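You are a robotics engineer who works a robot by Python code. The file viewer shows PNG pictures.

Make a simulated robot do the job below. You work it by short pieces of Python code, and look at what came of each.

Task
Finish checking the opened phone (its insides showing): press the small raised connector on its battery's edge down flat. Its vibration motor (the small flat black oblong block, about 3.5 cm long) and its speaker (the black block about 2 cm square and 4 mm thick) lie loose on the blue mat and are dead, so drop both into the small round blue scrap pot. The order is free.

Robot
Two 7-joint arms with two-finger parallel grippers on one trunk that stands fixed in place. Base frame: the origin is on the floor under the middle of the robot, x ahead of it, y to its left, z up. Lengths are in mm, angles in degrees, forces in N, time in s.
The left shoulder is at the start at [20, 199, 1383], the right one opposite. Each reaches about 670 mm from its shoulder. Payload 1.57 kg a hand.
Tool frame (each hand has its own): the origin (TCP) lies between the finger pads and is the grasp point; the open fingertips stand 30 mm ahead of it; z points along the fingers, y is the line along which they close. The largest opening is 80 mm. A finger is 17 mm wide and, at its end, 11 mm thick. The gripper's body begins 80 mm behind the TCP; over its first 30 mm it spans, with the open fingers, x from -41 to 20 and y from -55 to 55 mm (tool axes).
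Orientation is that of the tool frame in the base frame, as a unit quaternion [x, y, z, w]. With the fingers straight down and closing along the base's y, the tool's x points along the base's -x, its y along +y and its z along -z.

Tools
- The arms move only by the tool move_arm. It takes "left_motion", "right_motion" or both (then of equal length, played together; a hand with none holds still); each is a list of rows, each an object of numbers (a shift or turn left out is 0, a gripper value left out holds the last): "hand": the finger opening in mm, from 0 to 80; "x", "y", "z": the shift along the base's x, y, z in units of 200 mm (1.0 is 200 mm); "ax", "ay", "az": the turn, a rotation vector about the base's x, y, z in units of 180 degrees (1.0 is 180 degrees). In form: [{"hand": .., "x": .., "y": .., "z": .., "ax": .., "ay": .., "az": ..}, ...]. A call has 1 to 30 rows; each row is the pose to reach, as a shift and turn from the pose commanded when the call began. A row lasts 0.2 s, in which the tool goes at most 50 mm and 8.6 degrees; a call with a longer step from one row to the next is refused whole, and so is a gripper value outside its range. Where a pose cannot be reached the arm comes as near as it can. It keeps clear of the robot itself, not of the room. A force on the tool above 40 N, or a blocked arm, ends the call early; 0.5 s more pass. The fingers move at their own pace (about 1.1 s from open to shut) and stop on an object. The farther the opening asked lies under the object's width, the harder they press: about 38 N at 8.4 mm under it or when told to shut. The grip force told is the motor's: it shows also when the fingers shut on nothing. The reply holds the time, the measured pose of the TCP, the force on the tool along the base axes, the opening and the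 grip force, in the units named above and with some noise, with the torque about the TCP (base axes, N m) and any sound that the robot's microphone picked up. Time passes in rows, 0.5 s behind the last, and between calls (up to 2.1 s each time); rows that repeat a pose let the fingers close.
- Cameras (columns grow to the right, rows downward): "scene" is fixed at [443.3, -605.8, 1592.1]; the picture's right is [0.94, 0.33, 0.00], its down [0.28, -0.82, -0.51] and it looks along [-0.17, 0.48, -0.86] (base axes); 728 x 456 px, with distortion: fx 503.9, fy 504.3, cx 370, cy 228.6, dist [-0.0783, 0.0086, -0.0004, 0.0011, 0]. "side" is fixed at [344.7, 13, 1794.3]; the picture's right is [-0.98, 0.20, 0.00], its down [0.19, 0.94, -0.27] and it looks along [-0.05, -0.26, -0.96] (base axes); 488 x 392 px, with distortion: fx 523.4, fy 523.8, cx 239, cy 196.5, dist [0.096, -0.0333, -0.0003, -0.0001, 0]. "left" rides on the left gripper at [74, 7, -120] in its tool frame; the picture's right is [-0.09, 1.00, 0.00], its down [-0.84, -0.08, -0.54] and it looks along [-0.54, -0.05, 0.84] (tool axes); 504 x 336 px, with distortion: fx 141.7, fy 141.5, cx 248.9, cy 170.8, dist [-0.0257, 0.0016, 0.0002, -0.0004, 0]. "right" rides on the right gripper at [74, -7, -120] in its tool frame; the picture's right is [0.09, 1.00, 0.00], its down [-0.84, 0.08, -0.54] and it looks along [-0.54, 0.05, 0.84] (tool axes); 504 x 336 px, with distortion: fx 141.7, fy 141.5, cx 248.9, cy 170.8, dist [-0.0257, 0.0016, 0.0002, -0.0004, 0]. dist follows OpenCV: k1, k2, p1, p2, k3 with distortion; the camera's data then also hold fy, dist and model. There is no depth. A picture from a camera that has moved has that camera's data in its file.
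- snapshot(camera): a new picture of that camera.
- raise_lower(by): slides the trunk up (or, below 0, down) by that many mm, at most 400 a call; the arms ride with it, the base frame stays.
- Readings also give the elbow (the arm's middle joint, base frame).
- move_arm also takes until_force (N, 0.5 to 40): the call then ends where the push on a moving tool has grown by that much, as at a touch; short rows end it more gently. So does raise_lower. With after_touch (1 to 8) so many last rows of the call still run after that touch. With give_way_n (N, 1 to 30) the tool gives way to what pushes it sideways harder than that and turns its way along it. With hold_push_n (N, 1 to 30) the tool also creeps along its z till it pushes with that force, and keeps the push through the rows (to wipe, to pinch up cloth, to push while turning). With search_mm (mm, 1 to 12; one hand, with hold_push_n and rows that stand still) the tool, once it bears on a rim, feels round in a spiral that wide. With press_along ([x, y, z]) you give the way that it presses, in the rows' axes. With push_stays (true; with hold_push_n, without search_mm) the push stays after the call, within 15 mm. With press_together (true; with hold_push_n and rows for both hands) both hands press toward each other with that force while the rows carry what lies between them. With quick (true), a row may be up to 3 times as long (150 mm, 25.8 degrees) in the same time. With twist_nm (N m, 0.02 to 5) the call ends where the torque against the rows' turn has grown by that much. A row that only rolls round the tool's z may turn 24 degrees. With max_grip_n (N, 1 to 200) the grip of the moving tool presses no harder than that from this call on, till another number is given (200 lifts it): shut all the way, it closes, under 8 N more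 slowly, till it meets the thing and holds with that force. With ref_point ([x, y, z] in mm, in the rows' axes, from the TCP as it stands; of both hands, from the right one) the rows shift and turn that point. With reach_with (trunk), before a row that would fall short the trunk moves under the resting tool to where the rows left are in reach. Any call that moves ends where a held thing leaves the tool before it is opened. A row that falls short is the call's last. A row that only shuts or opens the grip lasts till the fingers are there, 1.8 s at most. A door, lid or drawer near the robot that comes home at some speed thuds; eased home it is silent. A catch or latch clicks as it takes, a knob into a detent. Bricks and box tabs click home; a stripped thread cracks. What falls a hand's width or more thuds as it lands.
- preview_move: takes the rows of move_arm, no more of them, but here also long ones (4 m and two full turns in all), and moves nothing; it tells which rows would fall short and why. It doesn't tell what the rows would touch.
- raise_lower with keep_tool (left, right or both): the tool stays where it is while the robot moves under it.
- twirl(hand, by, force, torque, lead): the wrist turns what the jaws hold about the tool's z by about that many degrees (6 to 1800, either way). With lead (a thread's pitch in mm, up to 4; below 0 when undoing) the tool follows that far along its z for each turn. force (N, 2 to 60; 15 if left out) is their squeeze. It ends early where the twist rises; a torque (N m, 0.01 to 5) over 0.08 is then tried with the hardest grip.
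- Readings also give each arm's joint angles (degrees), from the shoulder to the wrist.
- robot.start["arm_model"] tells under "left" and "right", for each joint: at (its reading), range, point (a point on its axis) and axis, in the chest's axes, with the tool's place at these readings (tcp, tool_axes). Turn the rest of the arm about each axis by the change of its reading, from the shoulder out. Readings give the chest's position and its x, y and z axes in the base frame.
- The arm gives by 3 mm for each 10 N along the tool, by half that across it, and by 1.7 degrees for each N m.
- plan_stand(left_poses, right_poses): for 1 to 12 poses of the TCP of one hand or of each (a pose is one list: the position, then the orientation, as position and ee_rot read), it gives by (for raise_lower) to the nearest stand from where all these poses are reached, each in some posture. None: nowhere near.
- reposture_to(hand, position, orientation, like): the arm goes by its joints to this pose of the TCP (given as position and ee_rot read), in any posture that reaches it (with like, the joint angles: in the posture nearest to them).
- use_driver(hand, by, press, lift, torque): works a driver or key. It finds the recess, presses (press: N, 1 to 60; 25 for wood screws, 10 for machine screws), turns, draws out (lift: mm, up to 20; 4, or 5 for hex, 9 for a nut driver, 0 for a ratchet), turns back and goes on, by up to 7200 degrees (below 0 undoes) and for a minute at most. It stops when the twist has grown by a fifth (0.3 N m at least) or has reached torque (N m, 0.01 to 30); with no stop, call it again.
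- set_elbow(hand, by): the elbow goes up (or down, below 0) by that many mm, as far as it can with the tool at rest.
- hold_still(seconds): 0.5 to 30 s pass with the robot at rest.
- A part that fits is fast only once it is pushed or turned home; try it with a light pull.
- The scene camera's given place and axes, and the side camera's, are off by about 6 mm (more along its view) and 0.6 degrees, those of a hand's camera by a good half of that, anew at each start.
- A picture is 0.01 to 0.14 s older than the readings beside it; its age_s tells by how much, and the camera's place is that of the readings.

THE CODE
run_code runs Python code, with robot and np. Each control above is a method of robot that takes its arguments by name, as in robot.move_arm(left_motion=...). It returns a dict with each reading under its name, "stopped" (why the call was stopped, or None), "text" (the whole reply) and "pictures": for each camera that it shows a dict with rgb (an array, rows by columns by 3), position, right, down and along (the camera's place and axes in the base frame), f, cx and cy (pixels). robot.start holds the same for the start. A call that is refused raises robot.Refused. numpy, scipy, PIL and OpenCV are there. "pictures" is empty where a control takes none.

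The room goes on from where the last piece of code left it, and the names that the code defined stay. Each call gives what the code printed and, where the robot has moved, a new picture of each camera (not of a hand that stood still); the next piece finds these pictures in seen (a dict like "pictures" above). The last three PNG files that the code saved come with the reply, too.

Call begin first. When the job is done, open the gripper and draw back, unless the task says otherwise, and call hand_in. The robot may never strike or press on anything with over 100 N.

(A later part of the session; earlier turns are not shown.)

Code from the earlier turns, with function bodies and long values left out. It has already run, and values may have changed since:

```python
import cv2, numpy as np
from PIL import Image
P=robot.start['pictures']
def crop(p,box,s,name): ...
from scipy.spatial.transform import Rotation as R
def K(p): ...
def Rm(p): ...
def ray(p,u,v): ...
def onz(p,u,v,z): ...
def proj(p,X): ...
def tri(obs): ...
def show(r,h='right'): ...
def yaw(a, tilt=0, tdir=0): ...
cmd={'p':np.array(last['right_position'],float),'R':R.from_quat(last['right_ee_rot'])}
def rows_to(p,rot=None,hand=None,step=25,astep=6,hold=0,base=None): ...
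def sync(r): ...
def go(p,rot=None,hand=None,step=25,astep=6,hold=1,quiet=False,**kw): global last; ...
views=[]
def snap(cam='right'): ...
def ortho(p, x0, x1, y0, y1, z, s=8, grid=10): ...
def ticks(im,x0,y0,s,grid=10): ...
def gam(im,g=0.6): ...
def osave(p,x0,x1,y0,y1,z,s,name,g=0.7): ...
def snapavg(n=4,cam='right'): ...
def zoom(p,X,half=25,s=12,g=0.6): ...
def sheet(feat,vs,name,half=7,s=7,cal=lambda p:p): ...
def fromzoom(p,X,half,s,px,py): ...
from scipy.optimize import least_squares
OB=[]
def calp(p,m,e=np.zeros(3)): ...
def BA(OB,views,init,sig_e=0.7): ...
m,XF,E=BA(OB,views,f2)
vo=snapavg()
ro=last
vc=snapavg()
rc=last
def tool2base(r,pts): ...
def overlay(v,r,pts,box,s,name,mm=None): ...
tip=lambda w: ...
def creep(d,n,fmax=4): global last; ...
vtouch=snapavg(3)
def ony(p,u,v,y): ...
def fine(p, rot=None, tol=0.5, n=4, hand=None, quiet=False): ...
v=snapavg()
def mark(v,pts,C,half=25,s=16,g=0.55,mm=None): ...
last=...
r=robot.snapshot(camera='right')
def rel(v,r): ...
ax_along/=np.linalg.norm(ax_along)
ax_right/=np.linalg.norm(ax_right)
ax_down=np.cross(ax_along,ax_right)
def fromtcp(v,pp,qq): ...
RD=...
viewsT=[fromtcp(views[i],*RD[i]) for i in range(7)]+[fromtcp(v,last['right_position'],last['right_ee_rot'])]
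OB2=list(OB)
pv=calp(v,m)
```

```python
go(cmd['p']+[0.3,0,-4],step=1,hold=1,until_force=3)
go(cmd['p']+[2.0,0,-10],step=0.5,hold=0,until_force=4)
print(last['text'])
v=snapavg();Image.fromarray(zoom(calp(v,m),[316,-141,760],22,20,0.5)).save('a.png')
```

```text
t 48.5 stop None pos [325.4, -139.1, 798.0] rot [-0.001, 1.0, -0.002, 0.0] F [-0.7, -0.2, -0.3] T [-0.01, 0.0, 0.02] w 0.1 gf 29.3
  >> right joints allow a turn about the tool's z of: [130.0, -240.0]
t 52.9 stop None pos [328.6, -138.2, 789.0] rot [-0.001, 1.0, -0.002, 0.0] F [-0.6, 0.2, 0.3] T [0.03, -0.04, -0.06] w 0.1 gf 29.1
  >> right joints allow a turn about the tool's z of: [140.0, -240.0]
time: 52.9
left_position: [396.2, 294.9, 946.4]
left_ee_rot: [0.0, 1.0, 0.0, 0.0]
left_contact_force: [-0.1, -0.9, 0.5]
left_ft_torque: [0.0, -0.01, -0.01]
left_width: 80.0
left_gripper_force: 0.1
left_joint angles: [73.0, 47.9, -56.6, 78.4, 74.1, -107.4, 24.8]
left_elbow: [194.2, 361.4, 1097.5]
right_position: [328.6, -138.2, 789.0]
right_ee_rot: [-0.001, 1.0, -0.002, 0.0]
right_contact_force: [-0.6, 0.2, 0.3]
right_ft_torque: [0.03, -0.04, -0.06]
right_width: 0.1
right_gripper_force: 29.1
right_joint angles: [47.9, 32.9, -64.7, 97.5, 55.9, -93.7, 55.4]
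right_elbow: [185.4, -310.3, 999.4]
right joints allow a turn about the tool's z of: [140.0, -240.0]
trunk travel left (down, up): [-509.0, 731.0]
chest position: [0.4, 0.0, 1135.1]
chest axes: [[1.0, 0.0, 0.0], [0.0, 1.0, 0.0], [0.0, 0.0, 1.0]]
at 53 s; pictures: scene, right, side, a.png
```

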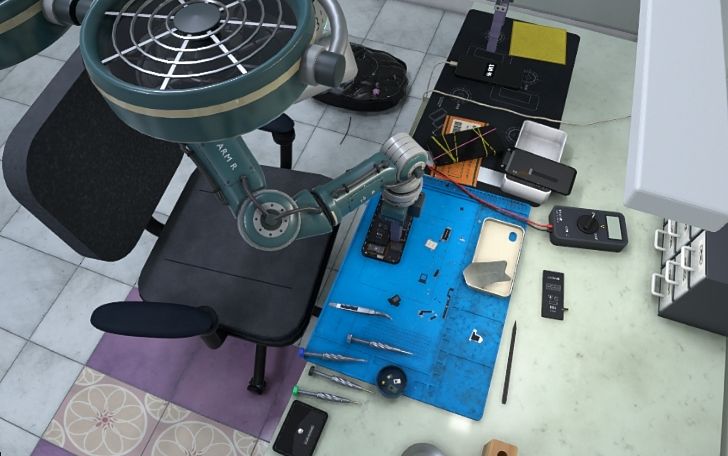

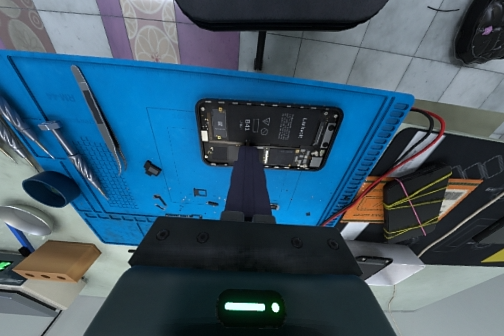

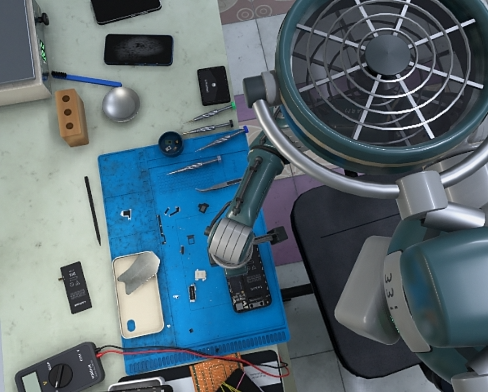

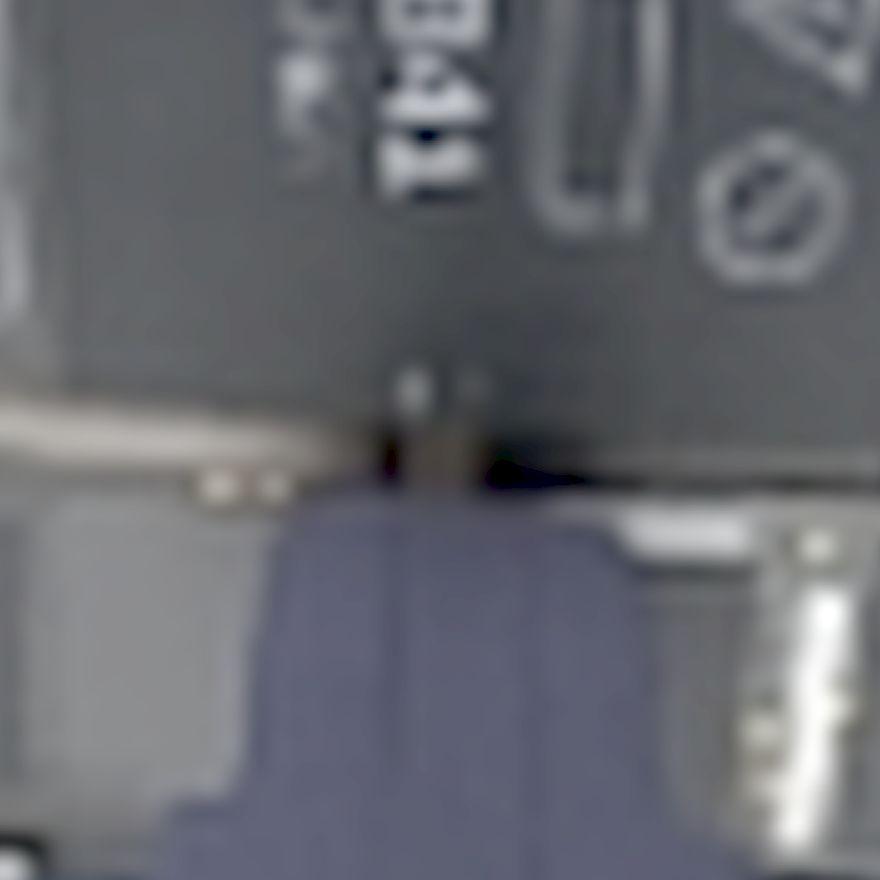

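```python
def extra(r): return [l for l in r['text'].split('\n') if not any(l.startswith(s) for s in ('left_','right_','time','trunk','chest','right joints'))]
def creep(d,n,fmax=4):
    for i in range(n):
        go(cmd['p']+np.array(d),hold=3,quiet=True)
        print(cmd['p'].round(1),last['right_position'],last['right_contact_force'],last['right_ft_torque'],extra(last))
        if np.linalg.norm(last['right_contact_force'])>fmax or last['stopped']: break
creep([0,0,-0.5],10,5)
v=snapavg();Image.fromarray(zoom(calp(v,m),[316,-141,760],22,20,0.5)).save('a.png')
```

```text
[ 328.  -138.3  787.8] [328.0, -138.2, 788.7] [0.1, 1.3, 0.8] [0.0, -0.01, 0.01] []
[ 328.  -138.3  787.3] [328.0, -138.2, 788.7] [0.7, -0.6, 0.4] [0.01, 0.02, -0.02] []
[ 328.  -138.3  786.8] [328.1, -138.3, 788.3] [-0.6, -0.4, 1.5] [0.04, 0.03, 0.04] []
[ 328.  -138.3  786.3] [328.0, -138.3, 788.3] [0.9, 0.1, 3.4] [0.02, -0.04, -0.01] []
[ 328.  -138.3  785.8] [328.1, -138.2, 788.3] [-0.5, -0.4, 5.3] [0.01, 0.02, -0.02] []
at 57 s; pictures: scene, side, a.png
```

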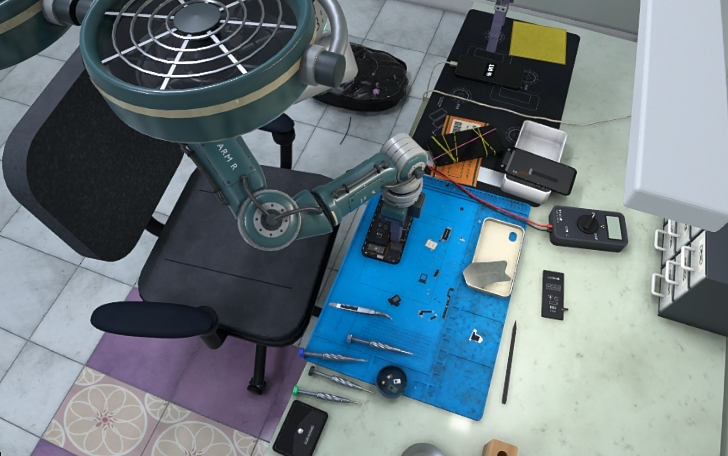

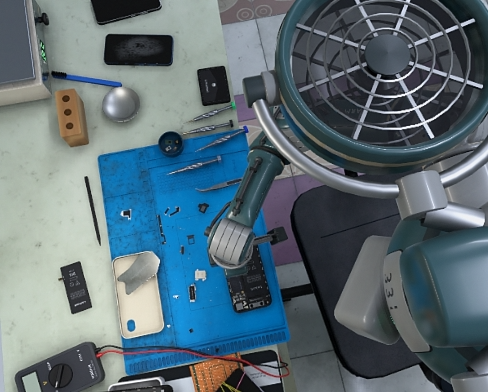

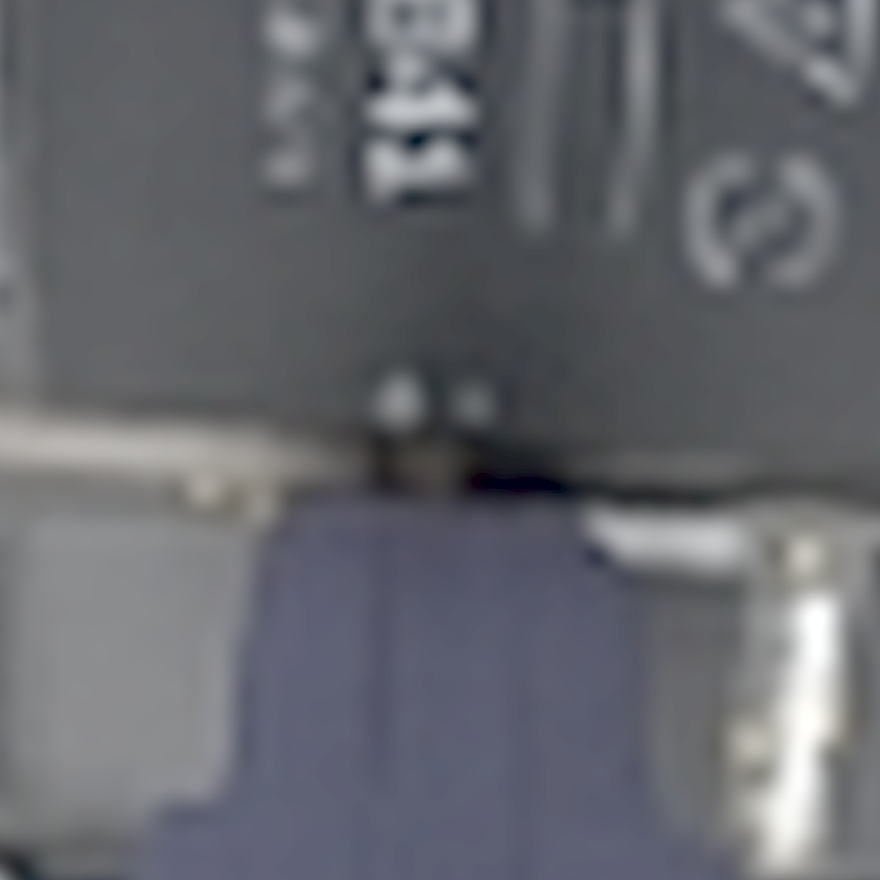

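```python
creep([0,0,-0.5],4,8.5)
go(cmd['p']+[0,0,14],step=2,hold=1)
go([325,-140,825],quiet=True)
go([322,-125,830],yaw(90),hand=80,quiet=True)
go([322,-85,810],yaw(90,50,90),quiet=True)
go([320,-72,800],yaw(90,60,90),hold=2,step=10,astep=3)
v=snapavg(6);vafter=v
Image.fromarray(zoom(v,[321,-142,750.],35,14)[::-1,::-1]).save('a.png')
```

```text
[ 328.  -138.3  785.3] [328.1, -138.2, 788.3] [-0.2, -0.4, 6.1] [0.01, 0.03, -0.01] []
[ 328.  -138.3  784.8] [328.2, -138.2, 788.3] [-0.6, -0.6, 5.6] [0.0, 0.04, -0.03] []
[ 328.  -138.3  784.3] [328.2, -138.1, 788.2] [-1.1, -0.6, 7.8] [-0.04, 0.05, 0.0] []
[ 328.  -138.3  783.8] [328.3, -138.1, 788.2] [-1.0, -0.9, 10.2] [-0.02, 0.1, 0.0] []
t 62.9 stop None pos [328.2, -137.9, 797.7] rot [-0.001, 1.0, -0.002, 0.0] F [0.5, 0.7, -0.5] T [0.0, 0.0, -0.03] w 0.1 gf 29.2
  >> right joints allow a turn about the tool's z of: [140.0, -240.0]
t 70.6 stop None pos [320.2, -71.1, 800.5] rot [0.613, -0.612, -0.352, -0.354] F [-0.2, 0.2, -0.4] T [0.0, -0.03, -0.01] w 79.8 gf 0.1
  >> right joints allow a turn about the tool's z of: [280.0, -80.0]
at 71 s; pictures: scene, right, side, a.png
```

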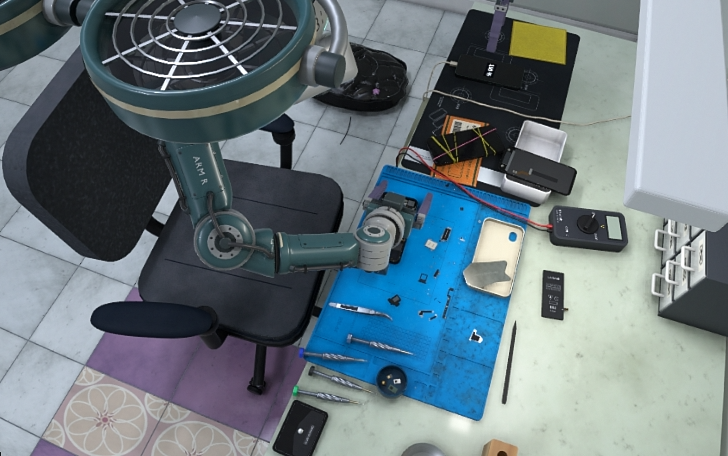

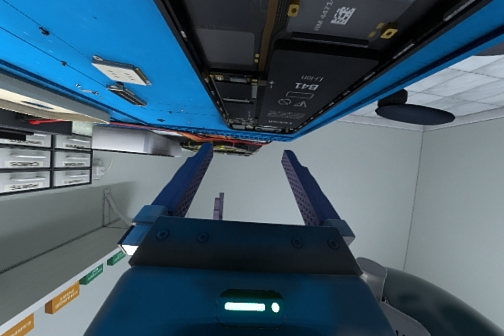

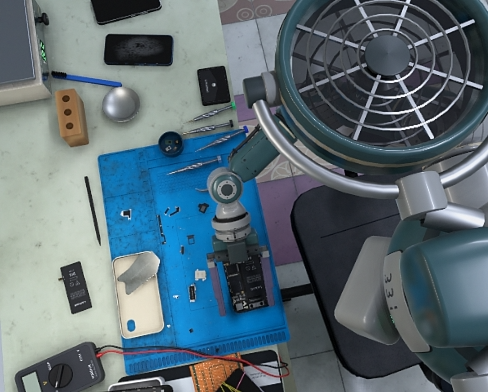

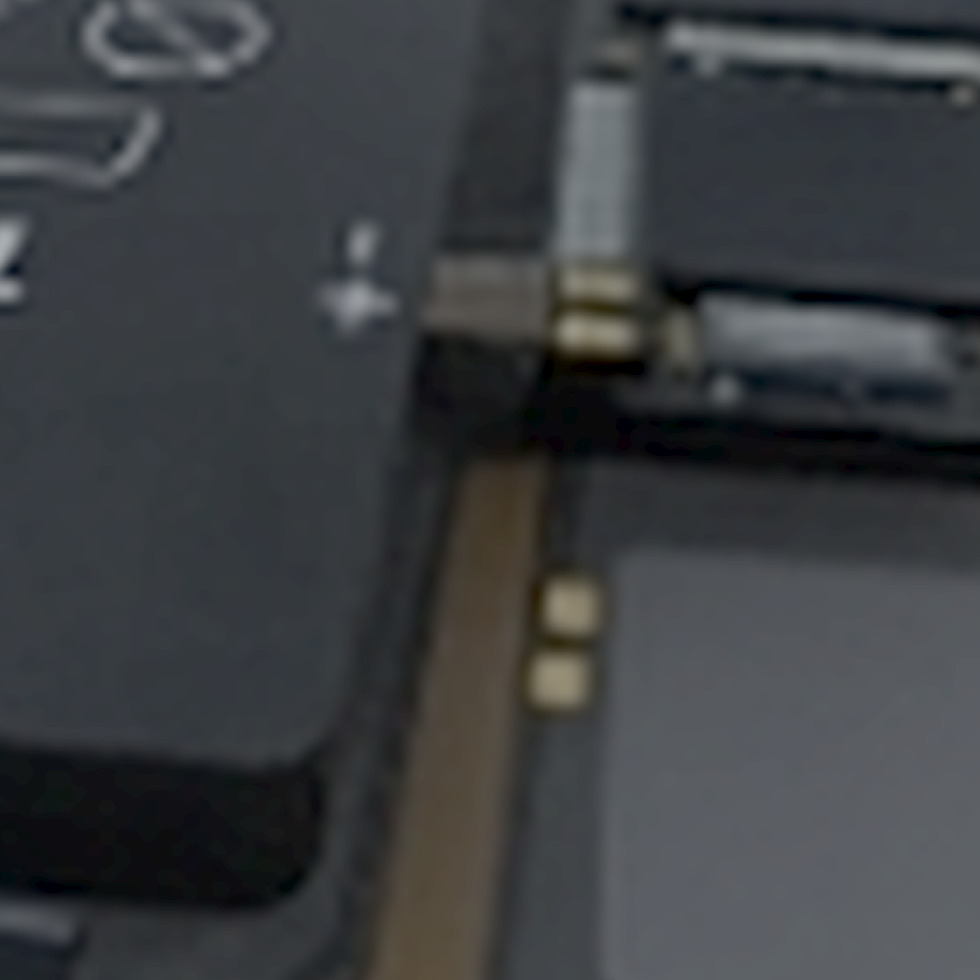

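```python
go([322,-95,835],yaw(90,45,90),quiet=True)
go([350,-200,840],yaw(60),quiet=True)
go([375,-300,840],yaw(-35),quiet=True)
for tgt,rot in [([409,-405,830],yaw(-35)),([409,-405,810],yaw(-35)),([409,-405,810],yaw(0))]:
    print(robot.preview_move(right_motion=rows_to(tgt,rot)[0])['text'])
go([390,-350,835],yaw(-35),hold=2)
vp1=snapavg();rp1=last
Image.fromarray(zoom(calp(vp1,m),[409,-405,770],45,10,0.55)).save('a.png')
```

```text
every row is in reach
every row is in reach
every row is in reach
t 79.0 stop None pos [389.9, -351.9, 834.9] rot [0.297, 0.955, 0.001, 0.001] F [0.0, -0.4, -0.6] T [0.01, 0.02, 0.01] w 79.8 gf 0.2
  >> right joints allow a turn about the tool's z of: [130.0, -220.0]
at 79 s; pictures: scene, right, side, a.png
```

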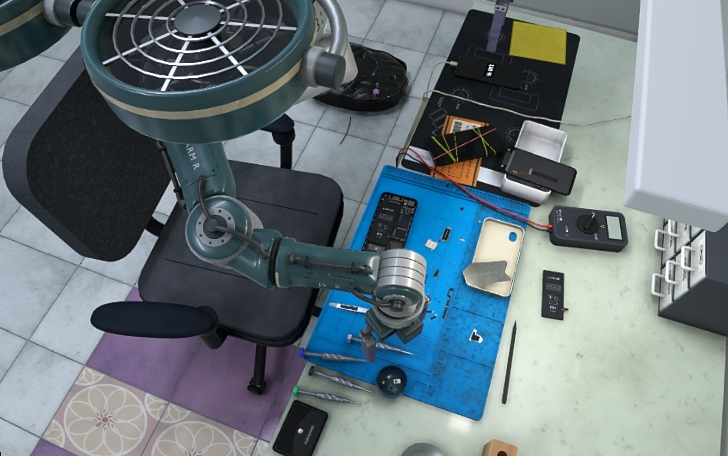

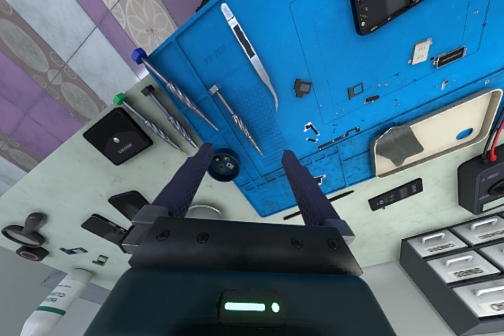

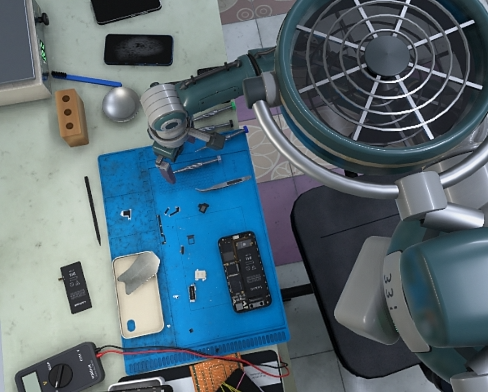

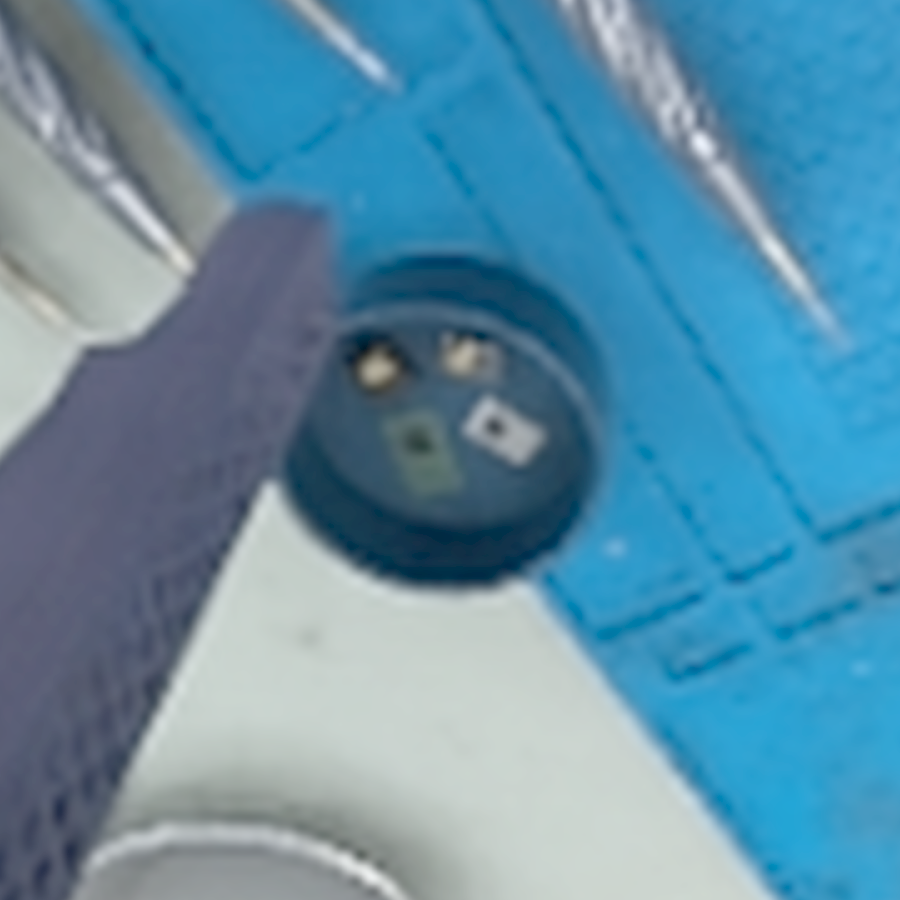

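```python
go([409,-405,828],yaw(-35),hold=2)
vp2=snapavg();rp2=last
Image.fromarray(zoom(calp(vp2,m),[409,-405,770],45,10,0.55)).save('a.png')
def circ(c,r,z,n=40):
    t=np.linspace(0,2*np.pi,n,endpoint=False);return np.c_[c[0]+r*np.cos(t),c[1]+r*np.sin(t),np.full(n,z)]
p1=calp(vp1,m)
rim1=[fromzoom(p1,[409,-405,770],45,10,*a) for a in [(345,322),(420,304),(500,325),(565,380),(602,460),(565,548),(520,578),(450,590),(370,574),(310,530),(282,470)]]
base1=[fromzoom(p1,[409,-405,770],45,10,*a) for a in [(350,282),(400,257),(450,252),(510,267),(565,305),(595,355)]]
def fitc(p,uv,z):
    X=np.array([onz(p,u,v,z) for u,v in uv])[:,:2];s=least_squares(lambda c:np.linalg.norm(X-c[:2],axis=1)-c[2],[409,-405,25]);return s.x,np.abs(s.fun).max().round(2)
print('base',fitc(p1,base1,753))
for z in (765,770,775,780): print(z,fitc(p1,rim1,z))
```

```text
t 80.3 stop None pos [411.5, -407.9, 826.9] rot [0.297, 0.955, 0.0, 0.001] F [-0.3, 0.2, 0.9] T [-0.03, 0.03, 0.04] w 79.8 gf 0.0
  >> right joints allow a turn about the tool's z of: [150.0, -190.0]
base (array([ 406.9 , -405.66,   23.85]), np.float64(0.07))
765 (array([ 411.32, -410.02,   26.04]), np.float64(1.02))
770 (array([ 409.17, -407.57,   25.36]), np.float64(1.0))
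775 (array([ 407.02, -405.11,   24.68]), np.float64(0.97))
780 (array([ 404.87, -402.65,   23.99]), np.float64(0.94))
at 80 s; pictures: scene, right, side, a.png
```

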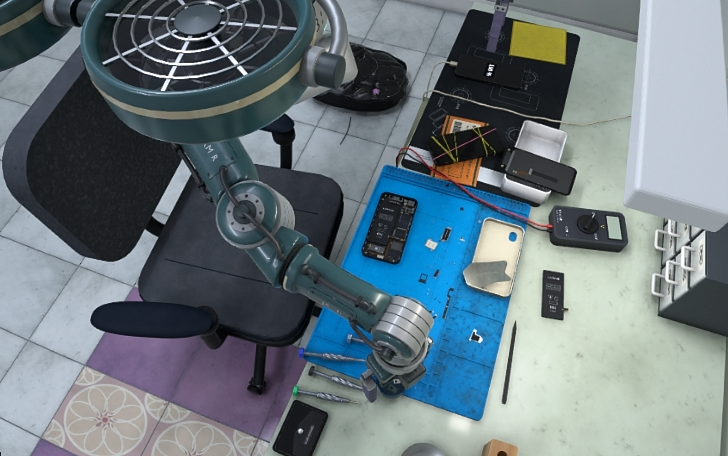

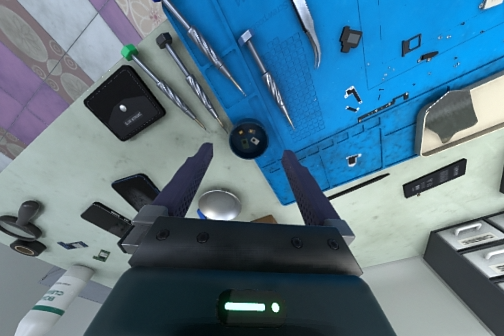

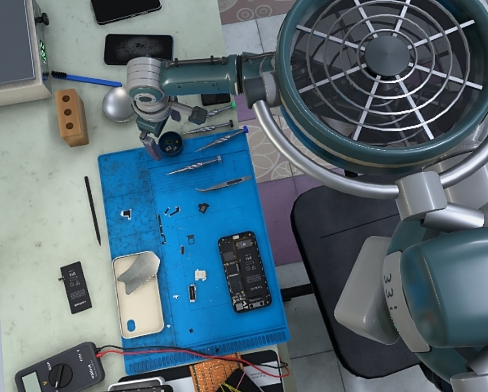

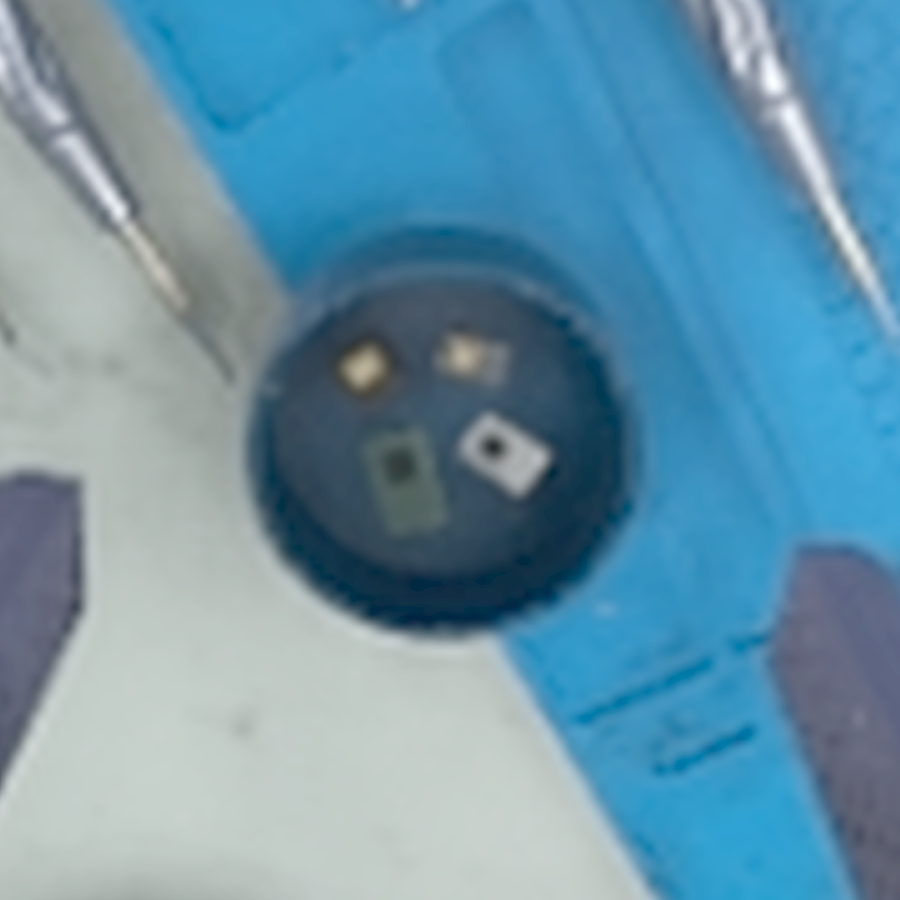

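```python
p2=calp(vp2,m)
rim2=[fromzoom(p2,[409,-405,770],45,10,*a) for a in [(450,268),(345,288),(270,365),(248,450),(275,545),(350,612),(440,635),(540,608),(612,540),(638,450),(620,370),(550,295)]]
for z in (765,770,775,780): print(z,fitc(p2,rim2,z))
SP=np.array([366.5,-261.0])
go([390,-330,835],yaw(-35),quiet=True)
go([*SP,820],yaw(-35),hand=34,hold=3,quiet=True)
go([*SP,797],yaw(-35),step=6,hold=2)
v=snapavg();vsp=v
im=ticks(gam(ortho(calp(v,m),335,400,-305,-225,757,12),0.7),335,-305,12)
def drawfingers(im,x0,y0,s,r,w=None,col=(255,0,0)):
    w=r['right_width'] if w is None else w
    for sg in(-1,1):
        q=tool2base(r,[[-8.5,sg*w/2,30],[8.5,sg*w/2,30],[8.5,sg*(w/2+11),30],[-8.5,sg*(w/2+11),30]])
        cv2.polylines(im,[np.c_[(q[:,1]-y0)*s,(q[:,0]-x0)*s].astype(np.int32)],True,col,1)
    return im
Image.fromarray(drawfingers(im,335,-305,12,last)).save('a.png')
```

```text
765 (array([ 411.75, -407.67,   26.2 ]), np.float64(0.41))
770 (array([ 410.07, -406.7 ,   25.48]), np.float64(0.39))
775 (array([ 408.4 , -405.73,   24.76]), np.float64(0.38))
780 (array([ 406.73, -404.76,   24.04]), np.float64(0.37))
t 84.0 stop None pos [366.5, -262.4, 797.0] rot [0.299, 0.954, 0.001, -0.001] F [-0.1, 0.2, 0.5] T [-0.02, 0.01, 0.01] w 33.7 gf 0.1
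  >> right joints allow a turn about the tool's z of: [110.0, -240.0]
at 84 s; pictures: scene, right, side, a.png
```

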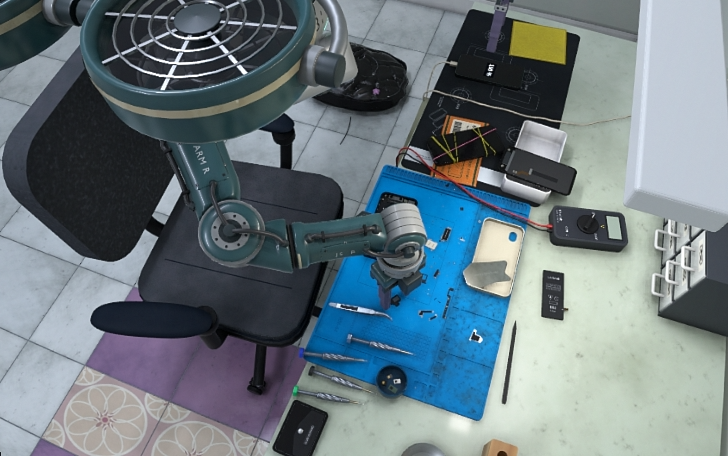

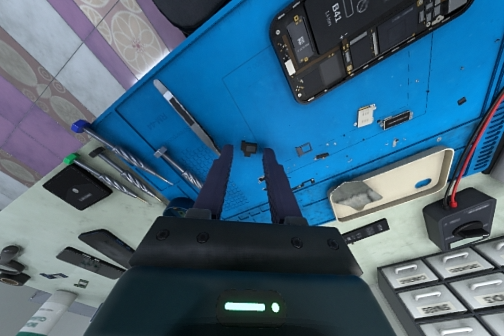

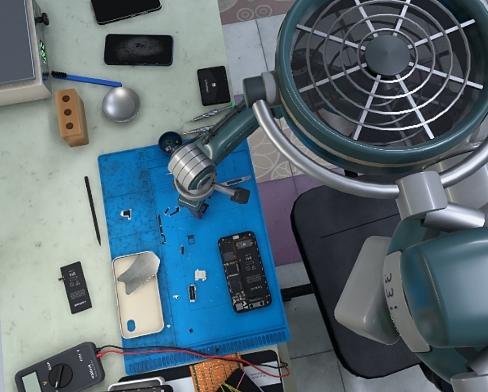

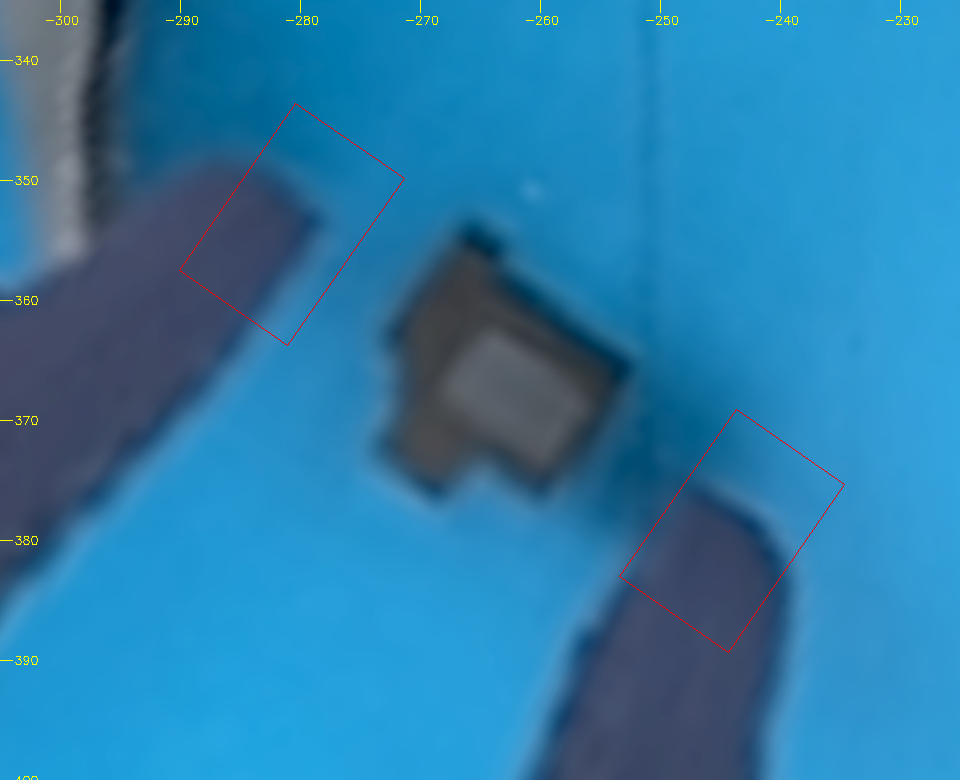

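```python
go(cmd['p']+[0,0,-9],step=2,hold=1,until_force=3)
go(cmd['p']+[0,0,-8],step=0.6,hold=0,until_force=2.5)
zt=last['right_position'][2]
v=snapavg(2);Image.fromarray(zoom(calp(v,m),[*SP,755],30,15,0.6)).save('a.png')
```

```text
t 85.4 stop None pos [367.1, -262.9, 788.1] rot [0.299, 0.954, 0.001, -0.001] F [0.7, -0.2, 0.4] T [0.0, 0.0, -0.02] w 33.7 gf 0.0
  >> right joints allow a turn about the tool's z of: [110.0, -240.0]
t 87.8 stop stopped in row 10 (right hand): the force on the tool changed by as much as was asked; the commanded pose now lies on the row's line, as far along as the tool got pos [365.5, -262.3, 782.4] rot [0.299, 0.954, 0.001, -0.001] F [0.1, -0.2, -0.2] T [-0.01, 0.0, -0.02] w 33.7 gf 0.6
  >> right joints allow a turn about the tool's z of: [110.0, -240.0]
  >> stopped in row 10 (right hand): the force on the tool changed by as much as was asked; the commanded pose now lies on the row's line, as far along as the tool got
at 88 s; pictures: scene, right, side, a.png
```

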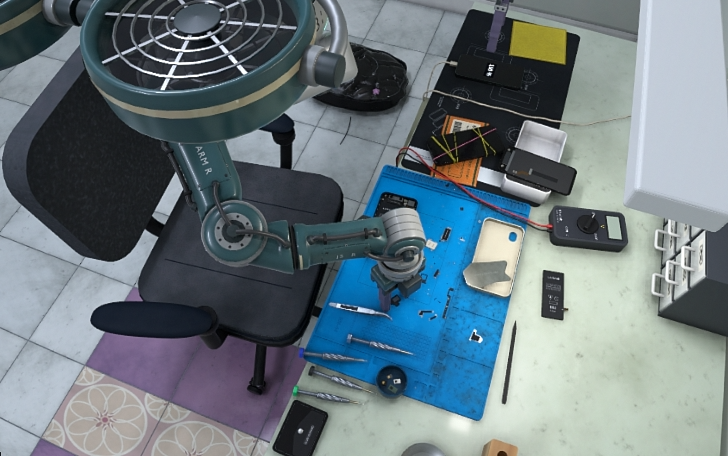

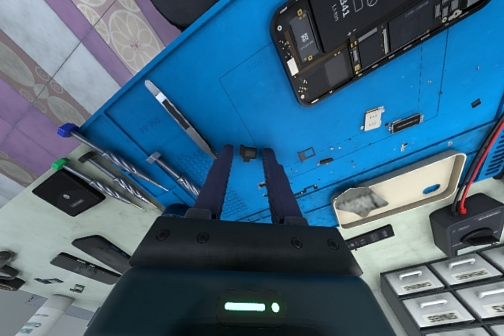

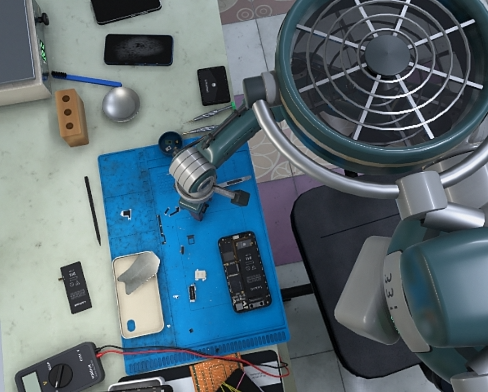

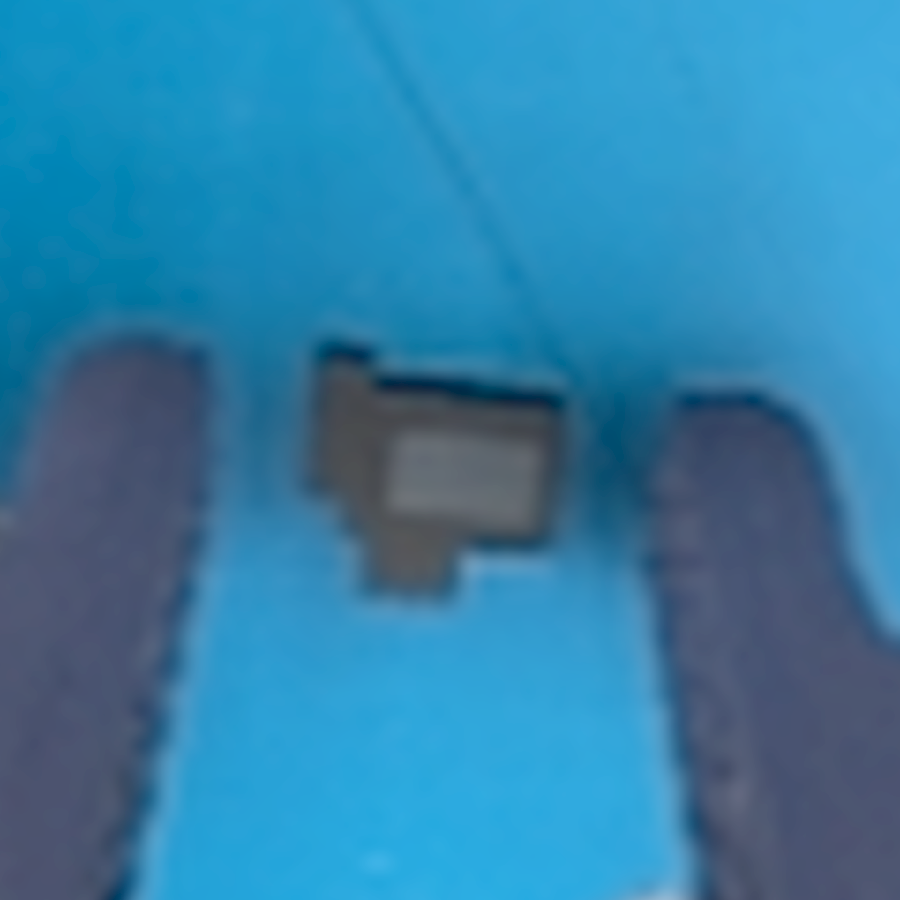

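```python
go(cmd['p']+[0,0,0.4],hold=1,quiet=True)
go(cmd['p'],hand=22,hold=3,max_grip_n=12)
go(cmd['p'],hand=0,hold=6,max_grip_n=12)
go(cmd['p']+[0,0,20],step=4,hold=1)
v=snapavg(2);Image.fromarray(zoom(calp(v,m),tool2base(last,[0,0,30]),30,15,0.6)).save('a.png')
```

```text
t 91.1 stop None pos [365.5, -262.4, 782.4] rot [0.299, 0.954, 0.002, -0.001] F [-0.2, 0.1, -1.0] T [-0.02, 0.02, -0.01] w 23.3 gf 0.0
  >> right joints allow a turn about the tool's z of: [110.0, -240.0]
t 93.1 stop None pos [365.5, -262.4, 782.4] rot [0.299, 0.954, 0.001, -0.001] F [0.4, 0.6, 0.3] T [0.01, 0.02, -0.02] w 19.2 gf 10.7
  >> right joints allow a turn about the tool's z of: [110.0, -240.0]
t 94.6 stop None pos [366.7, -260.0, 805.0] rot [0.299, 0.954, 0.002, -0.001] F [-0.2, -0.2, -0.8] T [-0.01, 0.01, 0.01] w 19.2 gf 10.4
  >> right joints allow a turn about the tool's z of: [110.0, -240.0]
at 95 s; pictures: scene, right, side, a.png
```

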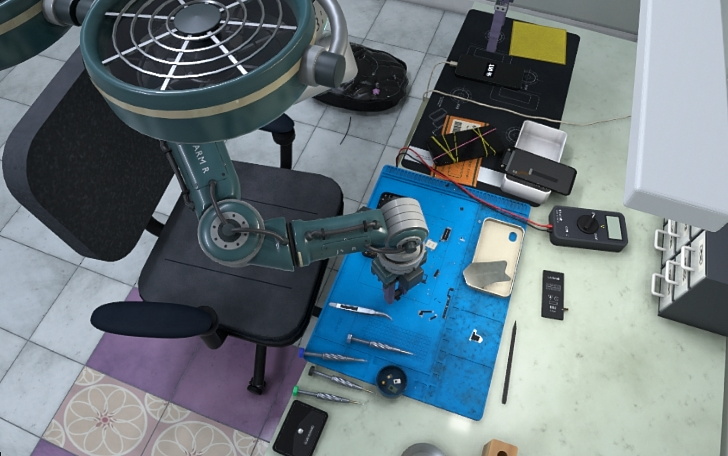

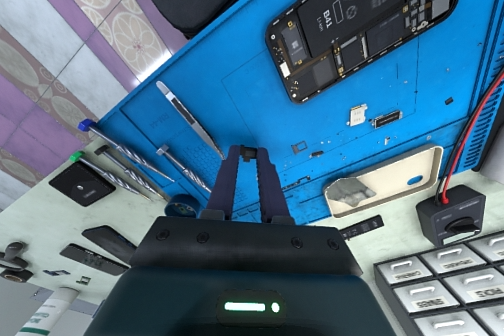

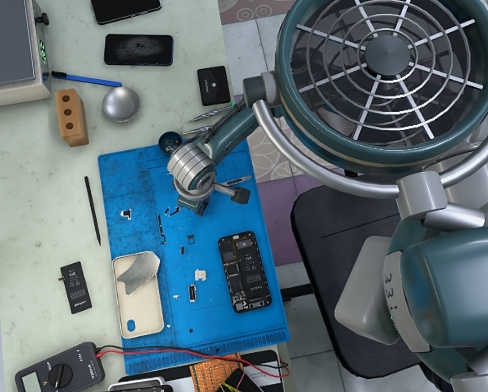

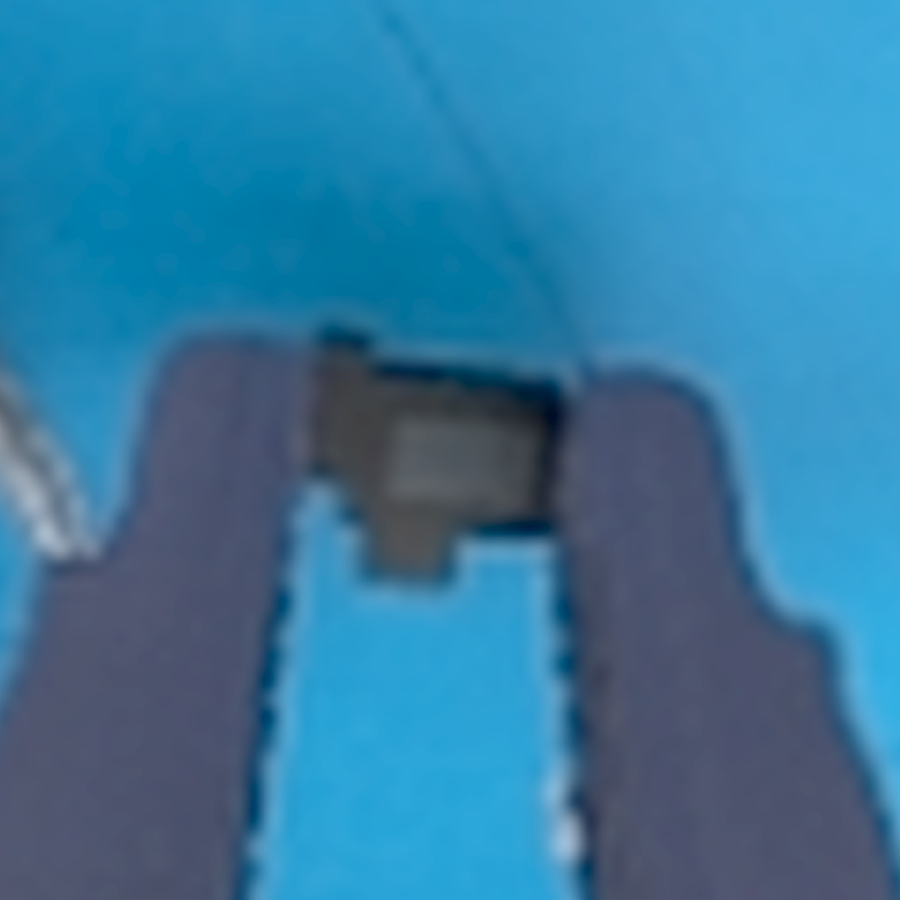

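```python
POT=np.array([407.5,-405.3])
go([370,-270,830],step=12,quiet=True)
go([*POT,830],step=18,quiet=True)
go([*POT,814],step=4,hold=2,until_force=3)
v=snapavg(3)
pts=np.vstack([circ(POT,24.7,775.5,24),circ(np.array(last['right_position'][:2]),1,775.5,4)])
Image.fromarray(mark(v,pts,[*POT,775],36,13,0.55)).save('a.png')
```

```text
t 99.1 stop None pos [408.9, -403.9, 815.9] rot [0.299, 0.954, 0.001, 0.001] F [0.6, -0.3, 0.3] T [0.03, -0.03, -0.02] w 19.2 gf 10.7
  >> right joints allow a turn about the tool's z of: [150.0, -200.0]
at 99 s; pictures: scene, right, side, a.png
```

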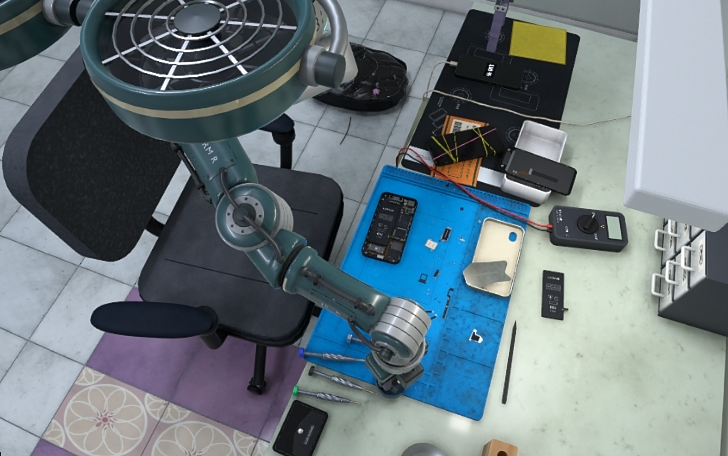

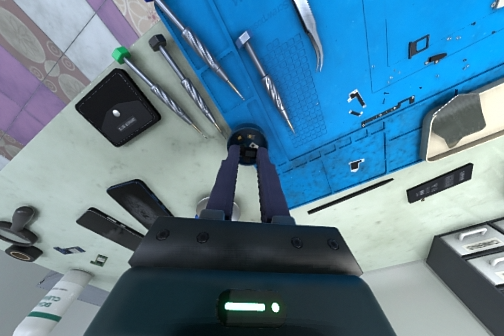

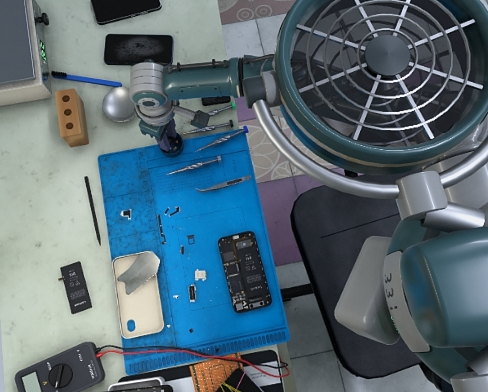

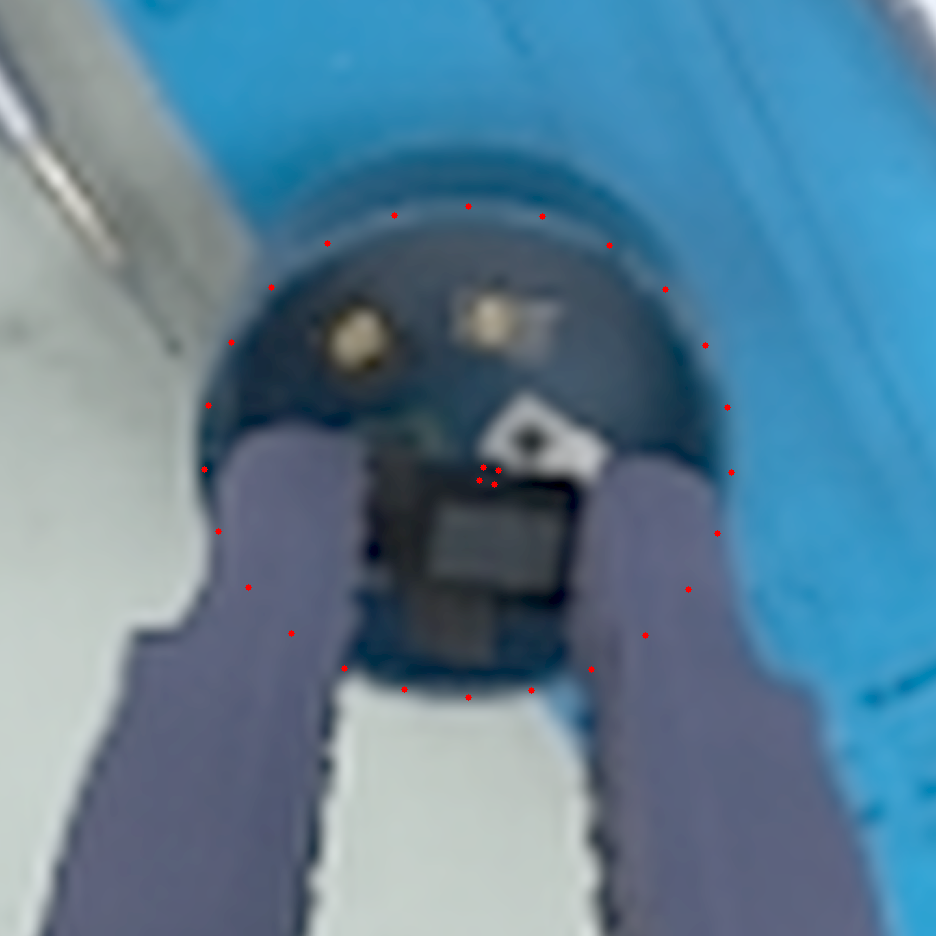

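```python
go(cmd['p']+[-1.3,-1.3,-7],step=1.5,hold=1,until_force=2.5)
go(cmd['p'],hand=27,hold=5)
go(cmd['p']+[0,0,20],step=5,hold=1,quiet=True)
go(cmd['p'],hand=70,hold=5,quiet=True)
v=snapavg(3)
Image.fromarray(mark(v,circ(POT,24.7,775.5,24),[*POT,770],32,14,0.5)).save('a.png')
```

```text
t 100.7 stop None pos [408.3, -407.2, 808.9] rot [0.299, 0.954, 0.001, 0.001] F [0.4, -0.3, 0.1] T [-0.07, 0.01, 0.0] w 19.2 gf 10.5
  >> right joints allow a turn about the tool's z of: [150.0, -190.0]
t 102.5 stop None pos [408.3, -407.2, 809.0] rot [0.299, 0.954, 0.001, 0.001] F [0.3, 0.5, -0.6] T [0.0, 0.01, -0.01] w 27.1 gf 0.1
  >> right joints allow a turn about the tool's z of: [150.0, -190.0]
at 106 s; pictures: scene, right, side, a.png
```

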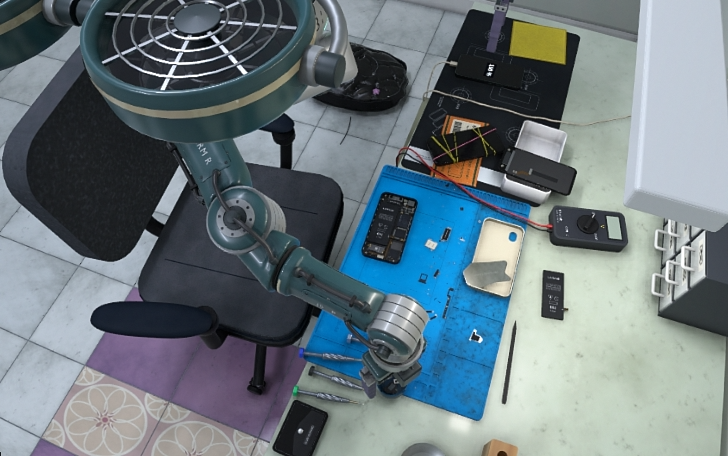

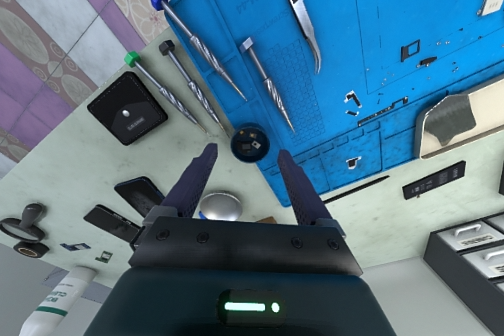

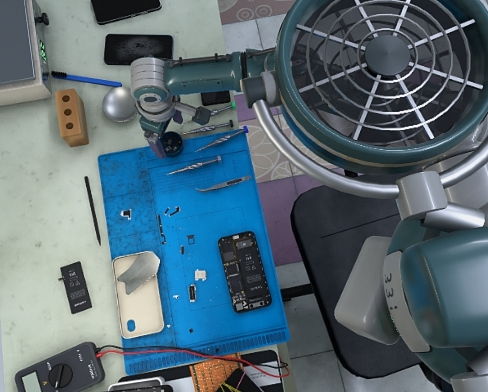

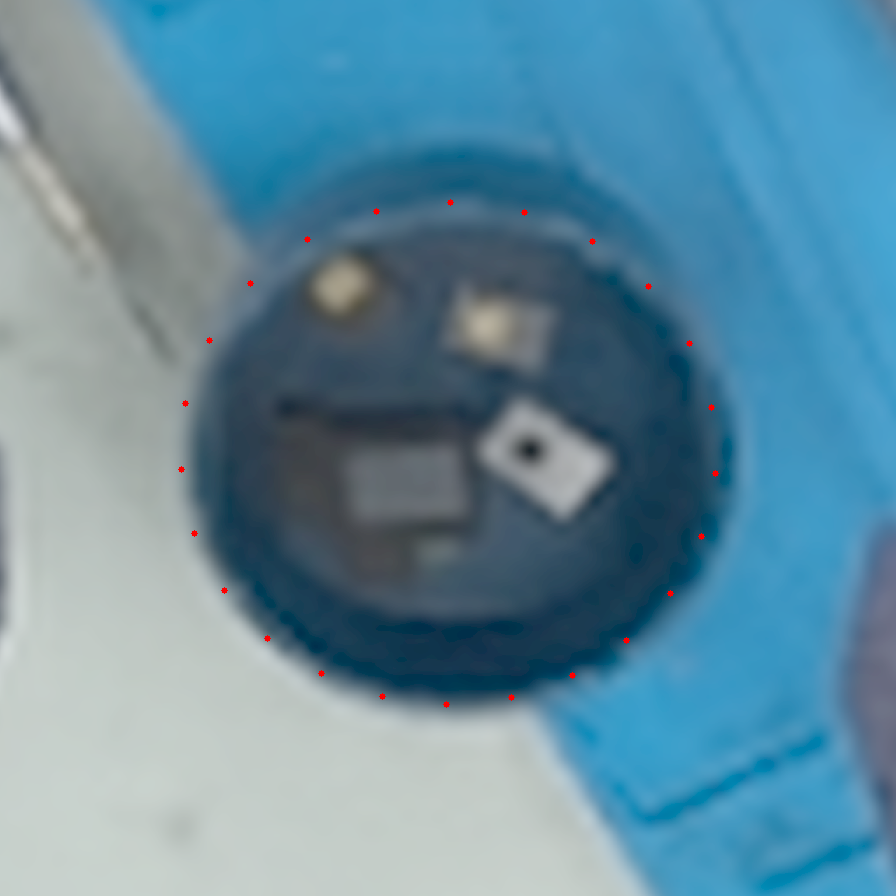

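```python
MO=np.array([418.6,-98.5])
go([400,-300,840],yaw(10),hand=40,quiet=True)
go([410,-170,835],yaw(86.5),quiet=True)
go([*MO,820],yaw(86.5),hand=22,hold=2,quiet=True)
go([*MO,797],step=6,hold=2)
v=snapavg();vmo=v
im=ticks(gam(ortho(calp(v,m),380,460,-140,-60,755.5,12),0.7),380,-140,12)
Image.fromarray(drawfingers(im,380,-140,12,last)).save('a.png')
```

```text
t 114.1 stop None pos [420.1, -98.1, 798.0] rot [-0.686, 0.727, 0.0, 0.001] F [-0.6, -0.2, -0.2] T [-0.02, 0.02, 0.05] w 21.8 gf 0.1
  >> right joints allow a turn about the tool's z of: [250.0, -130.0]
at 114 s; pictures: scene, right, side, a.png
```

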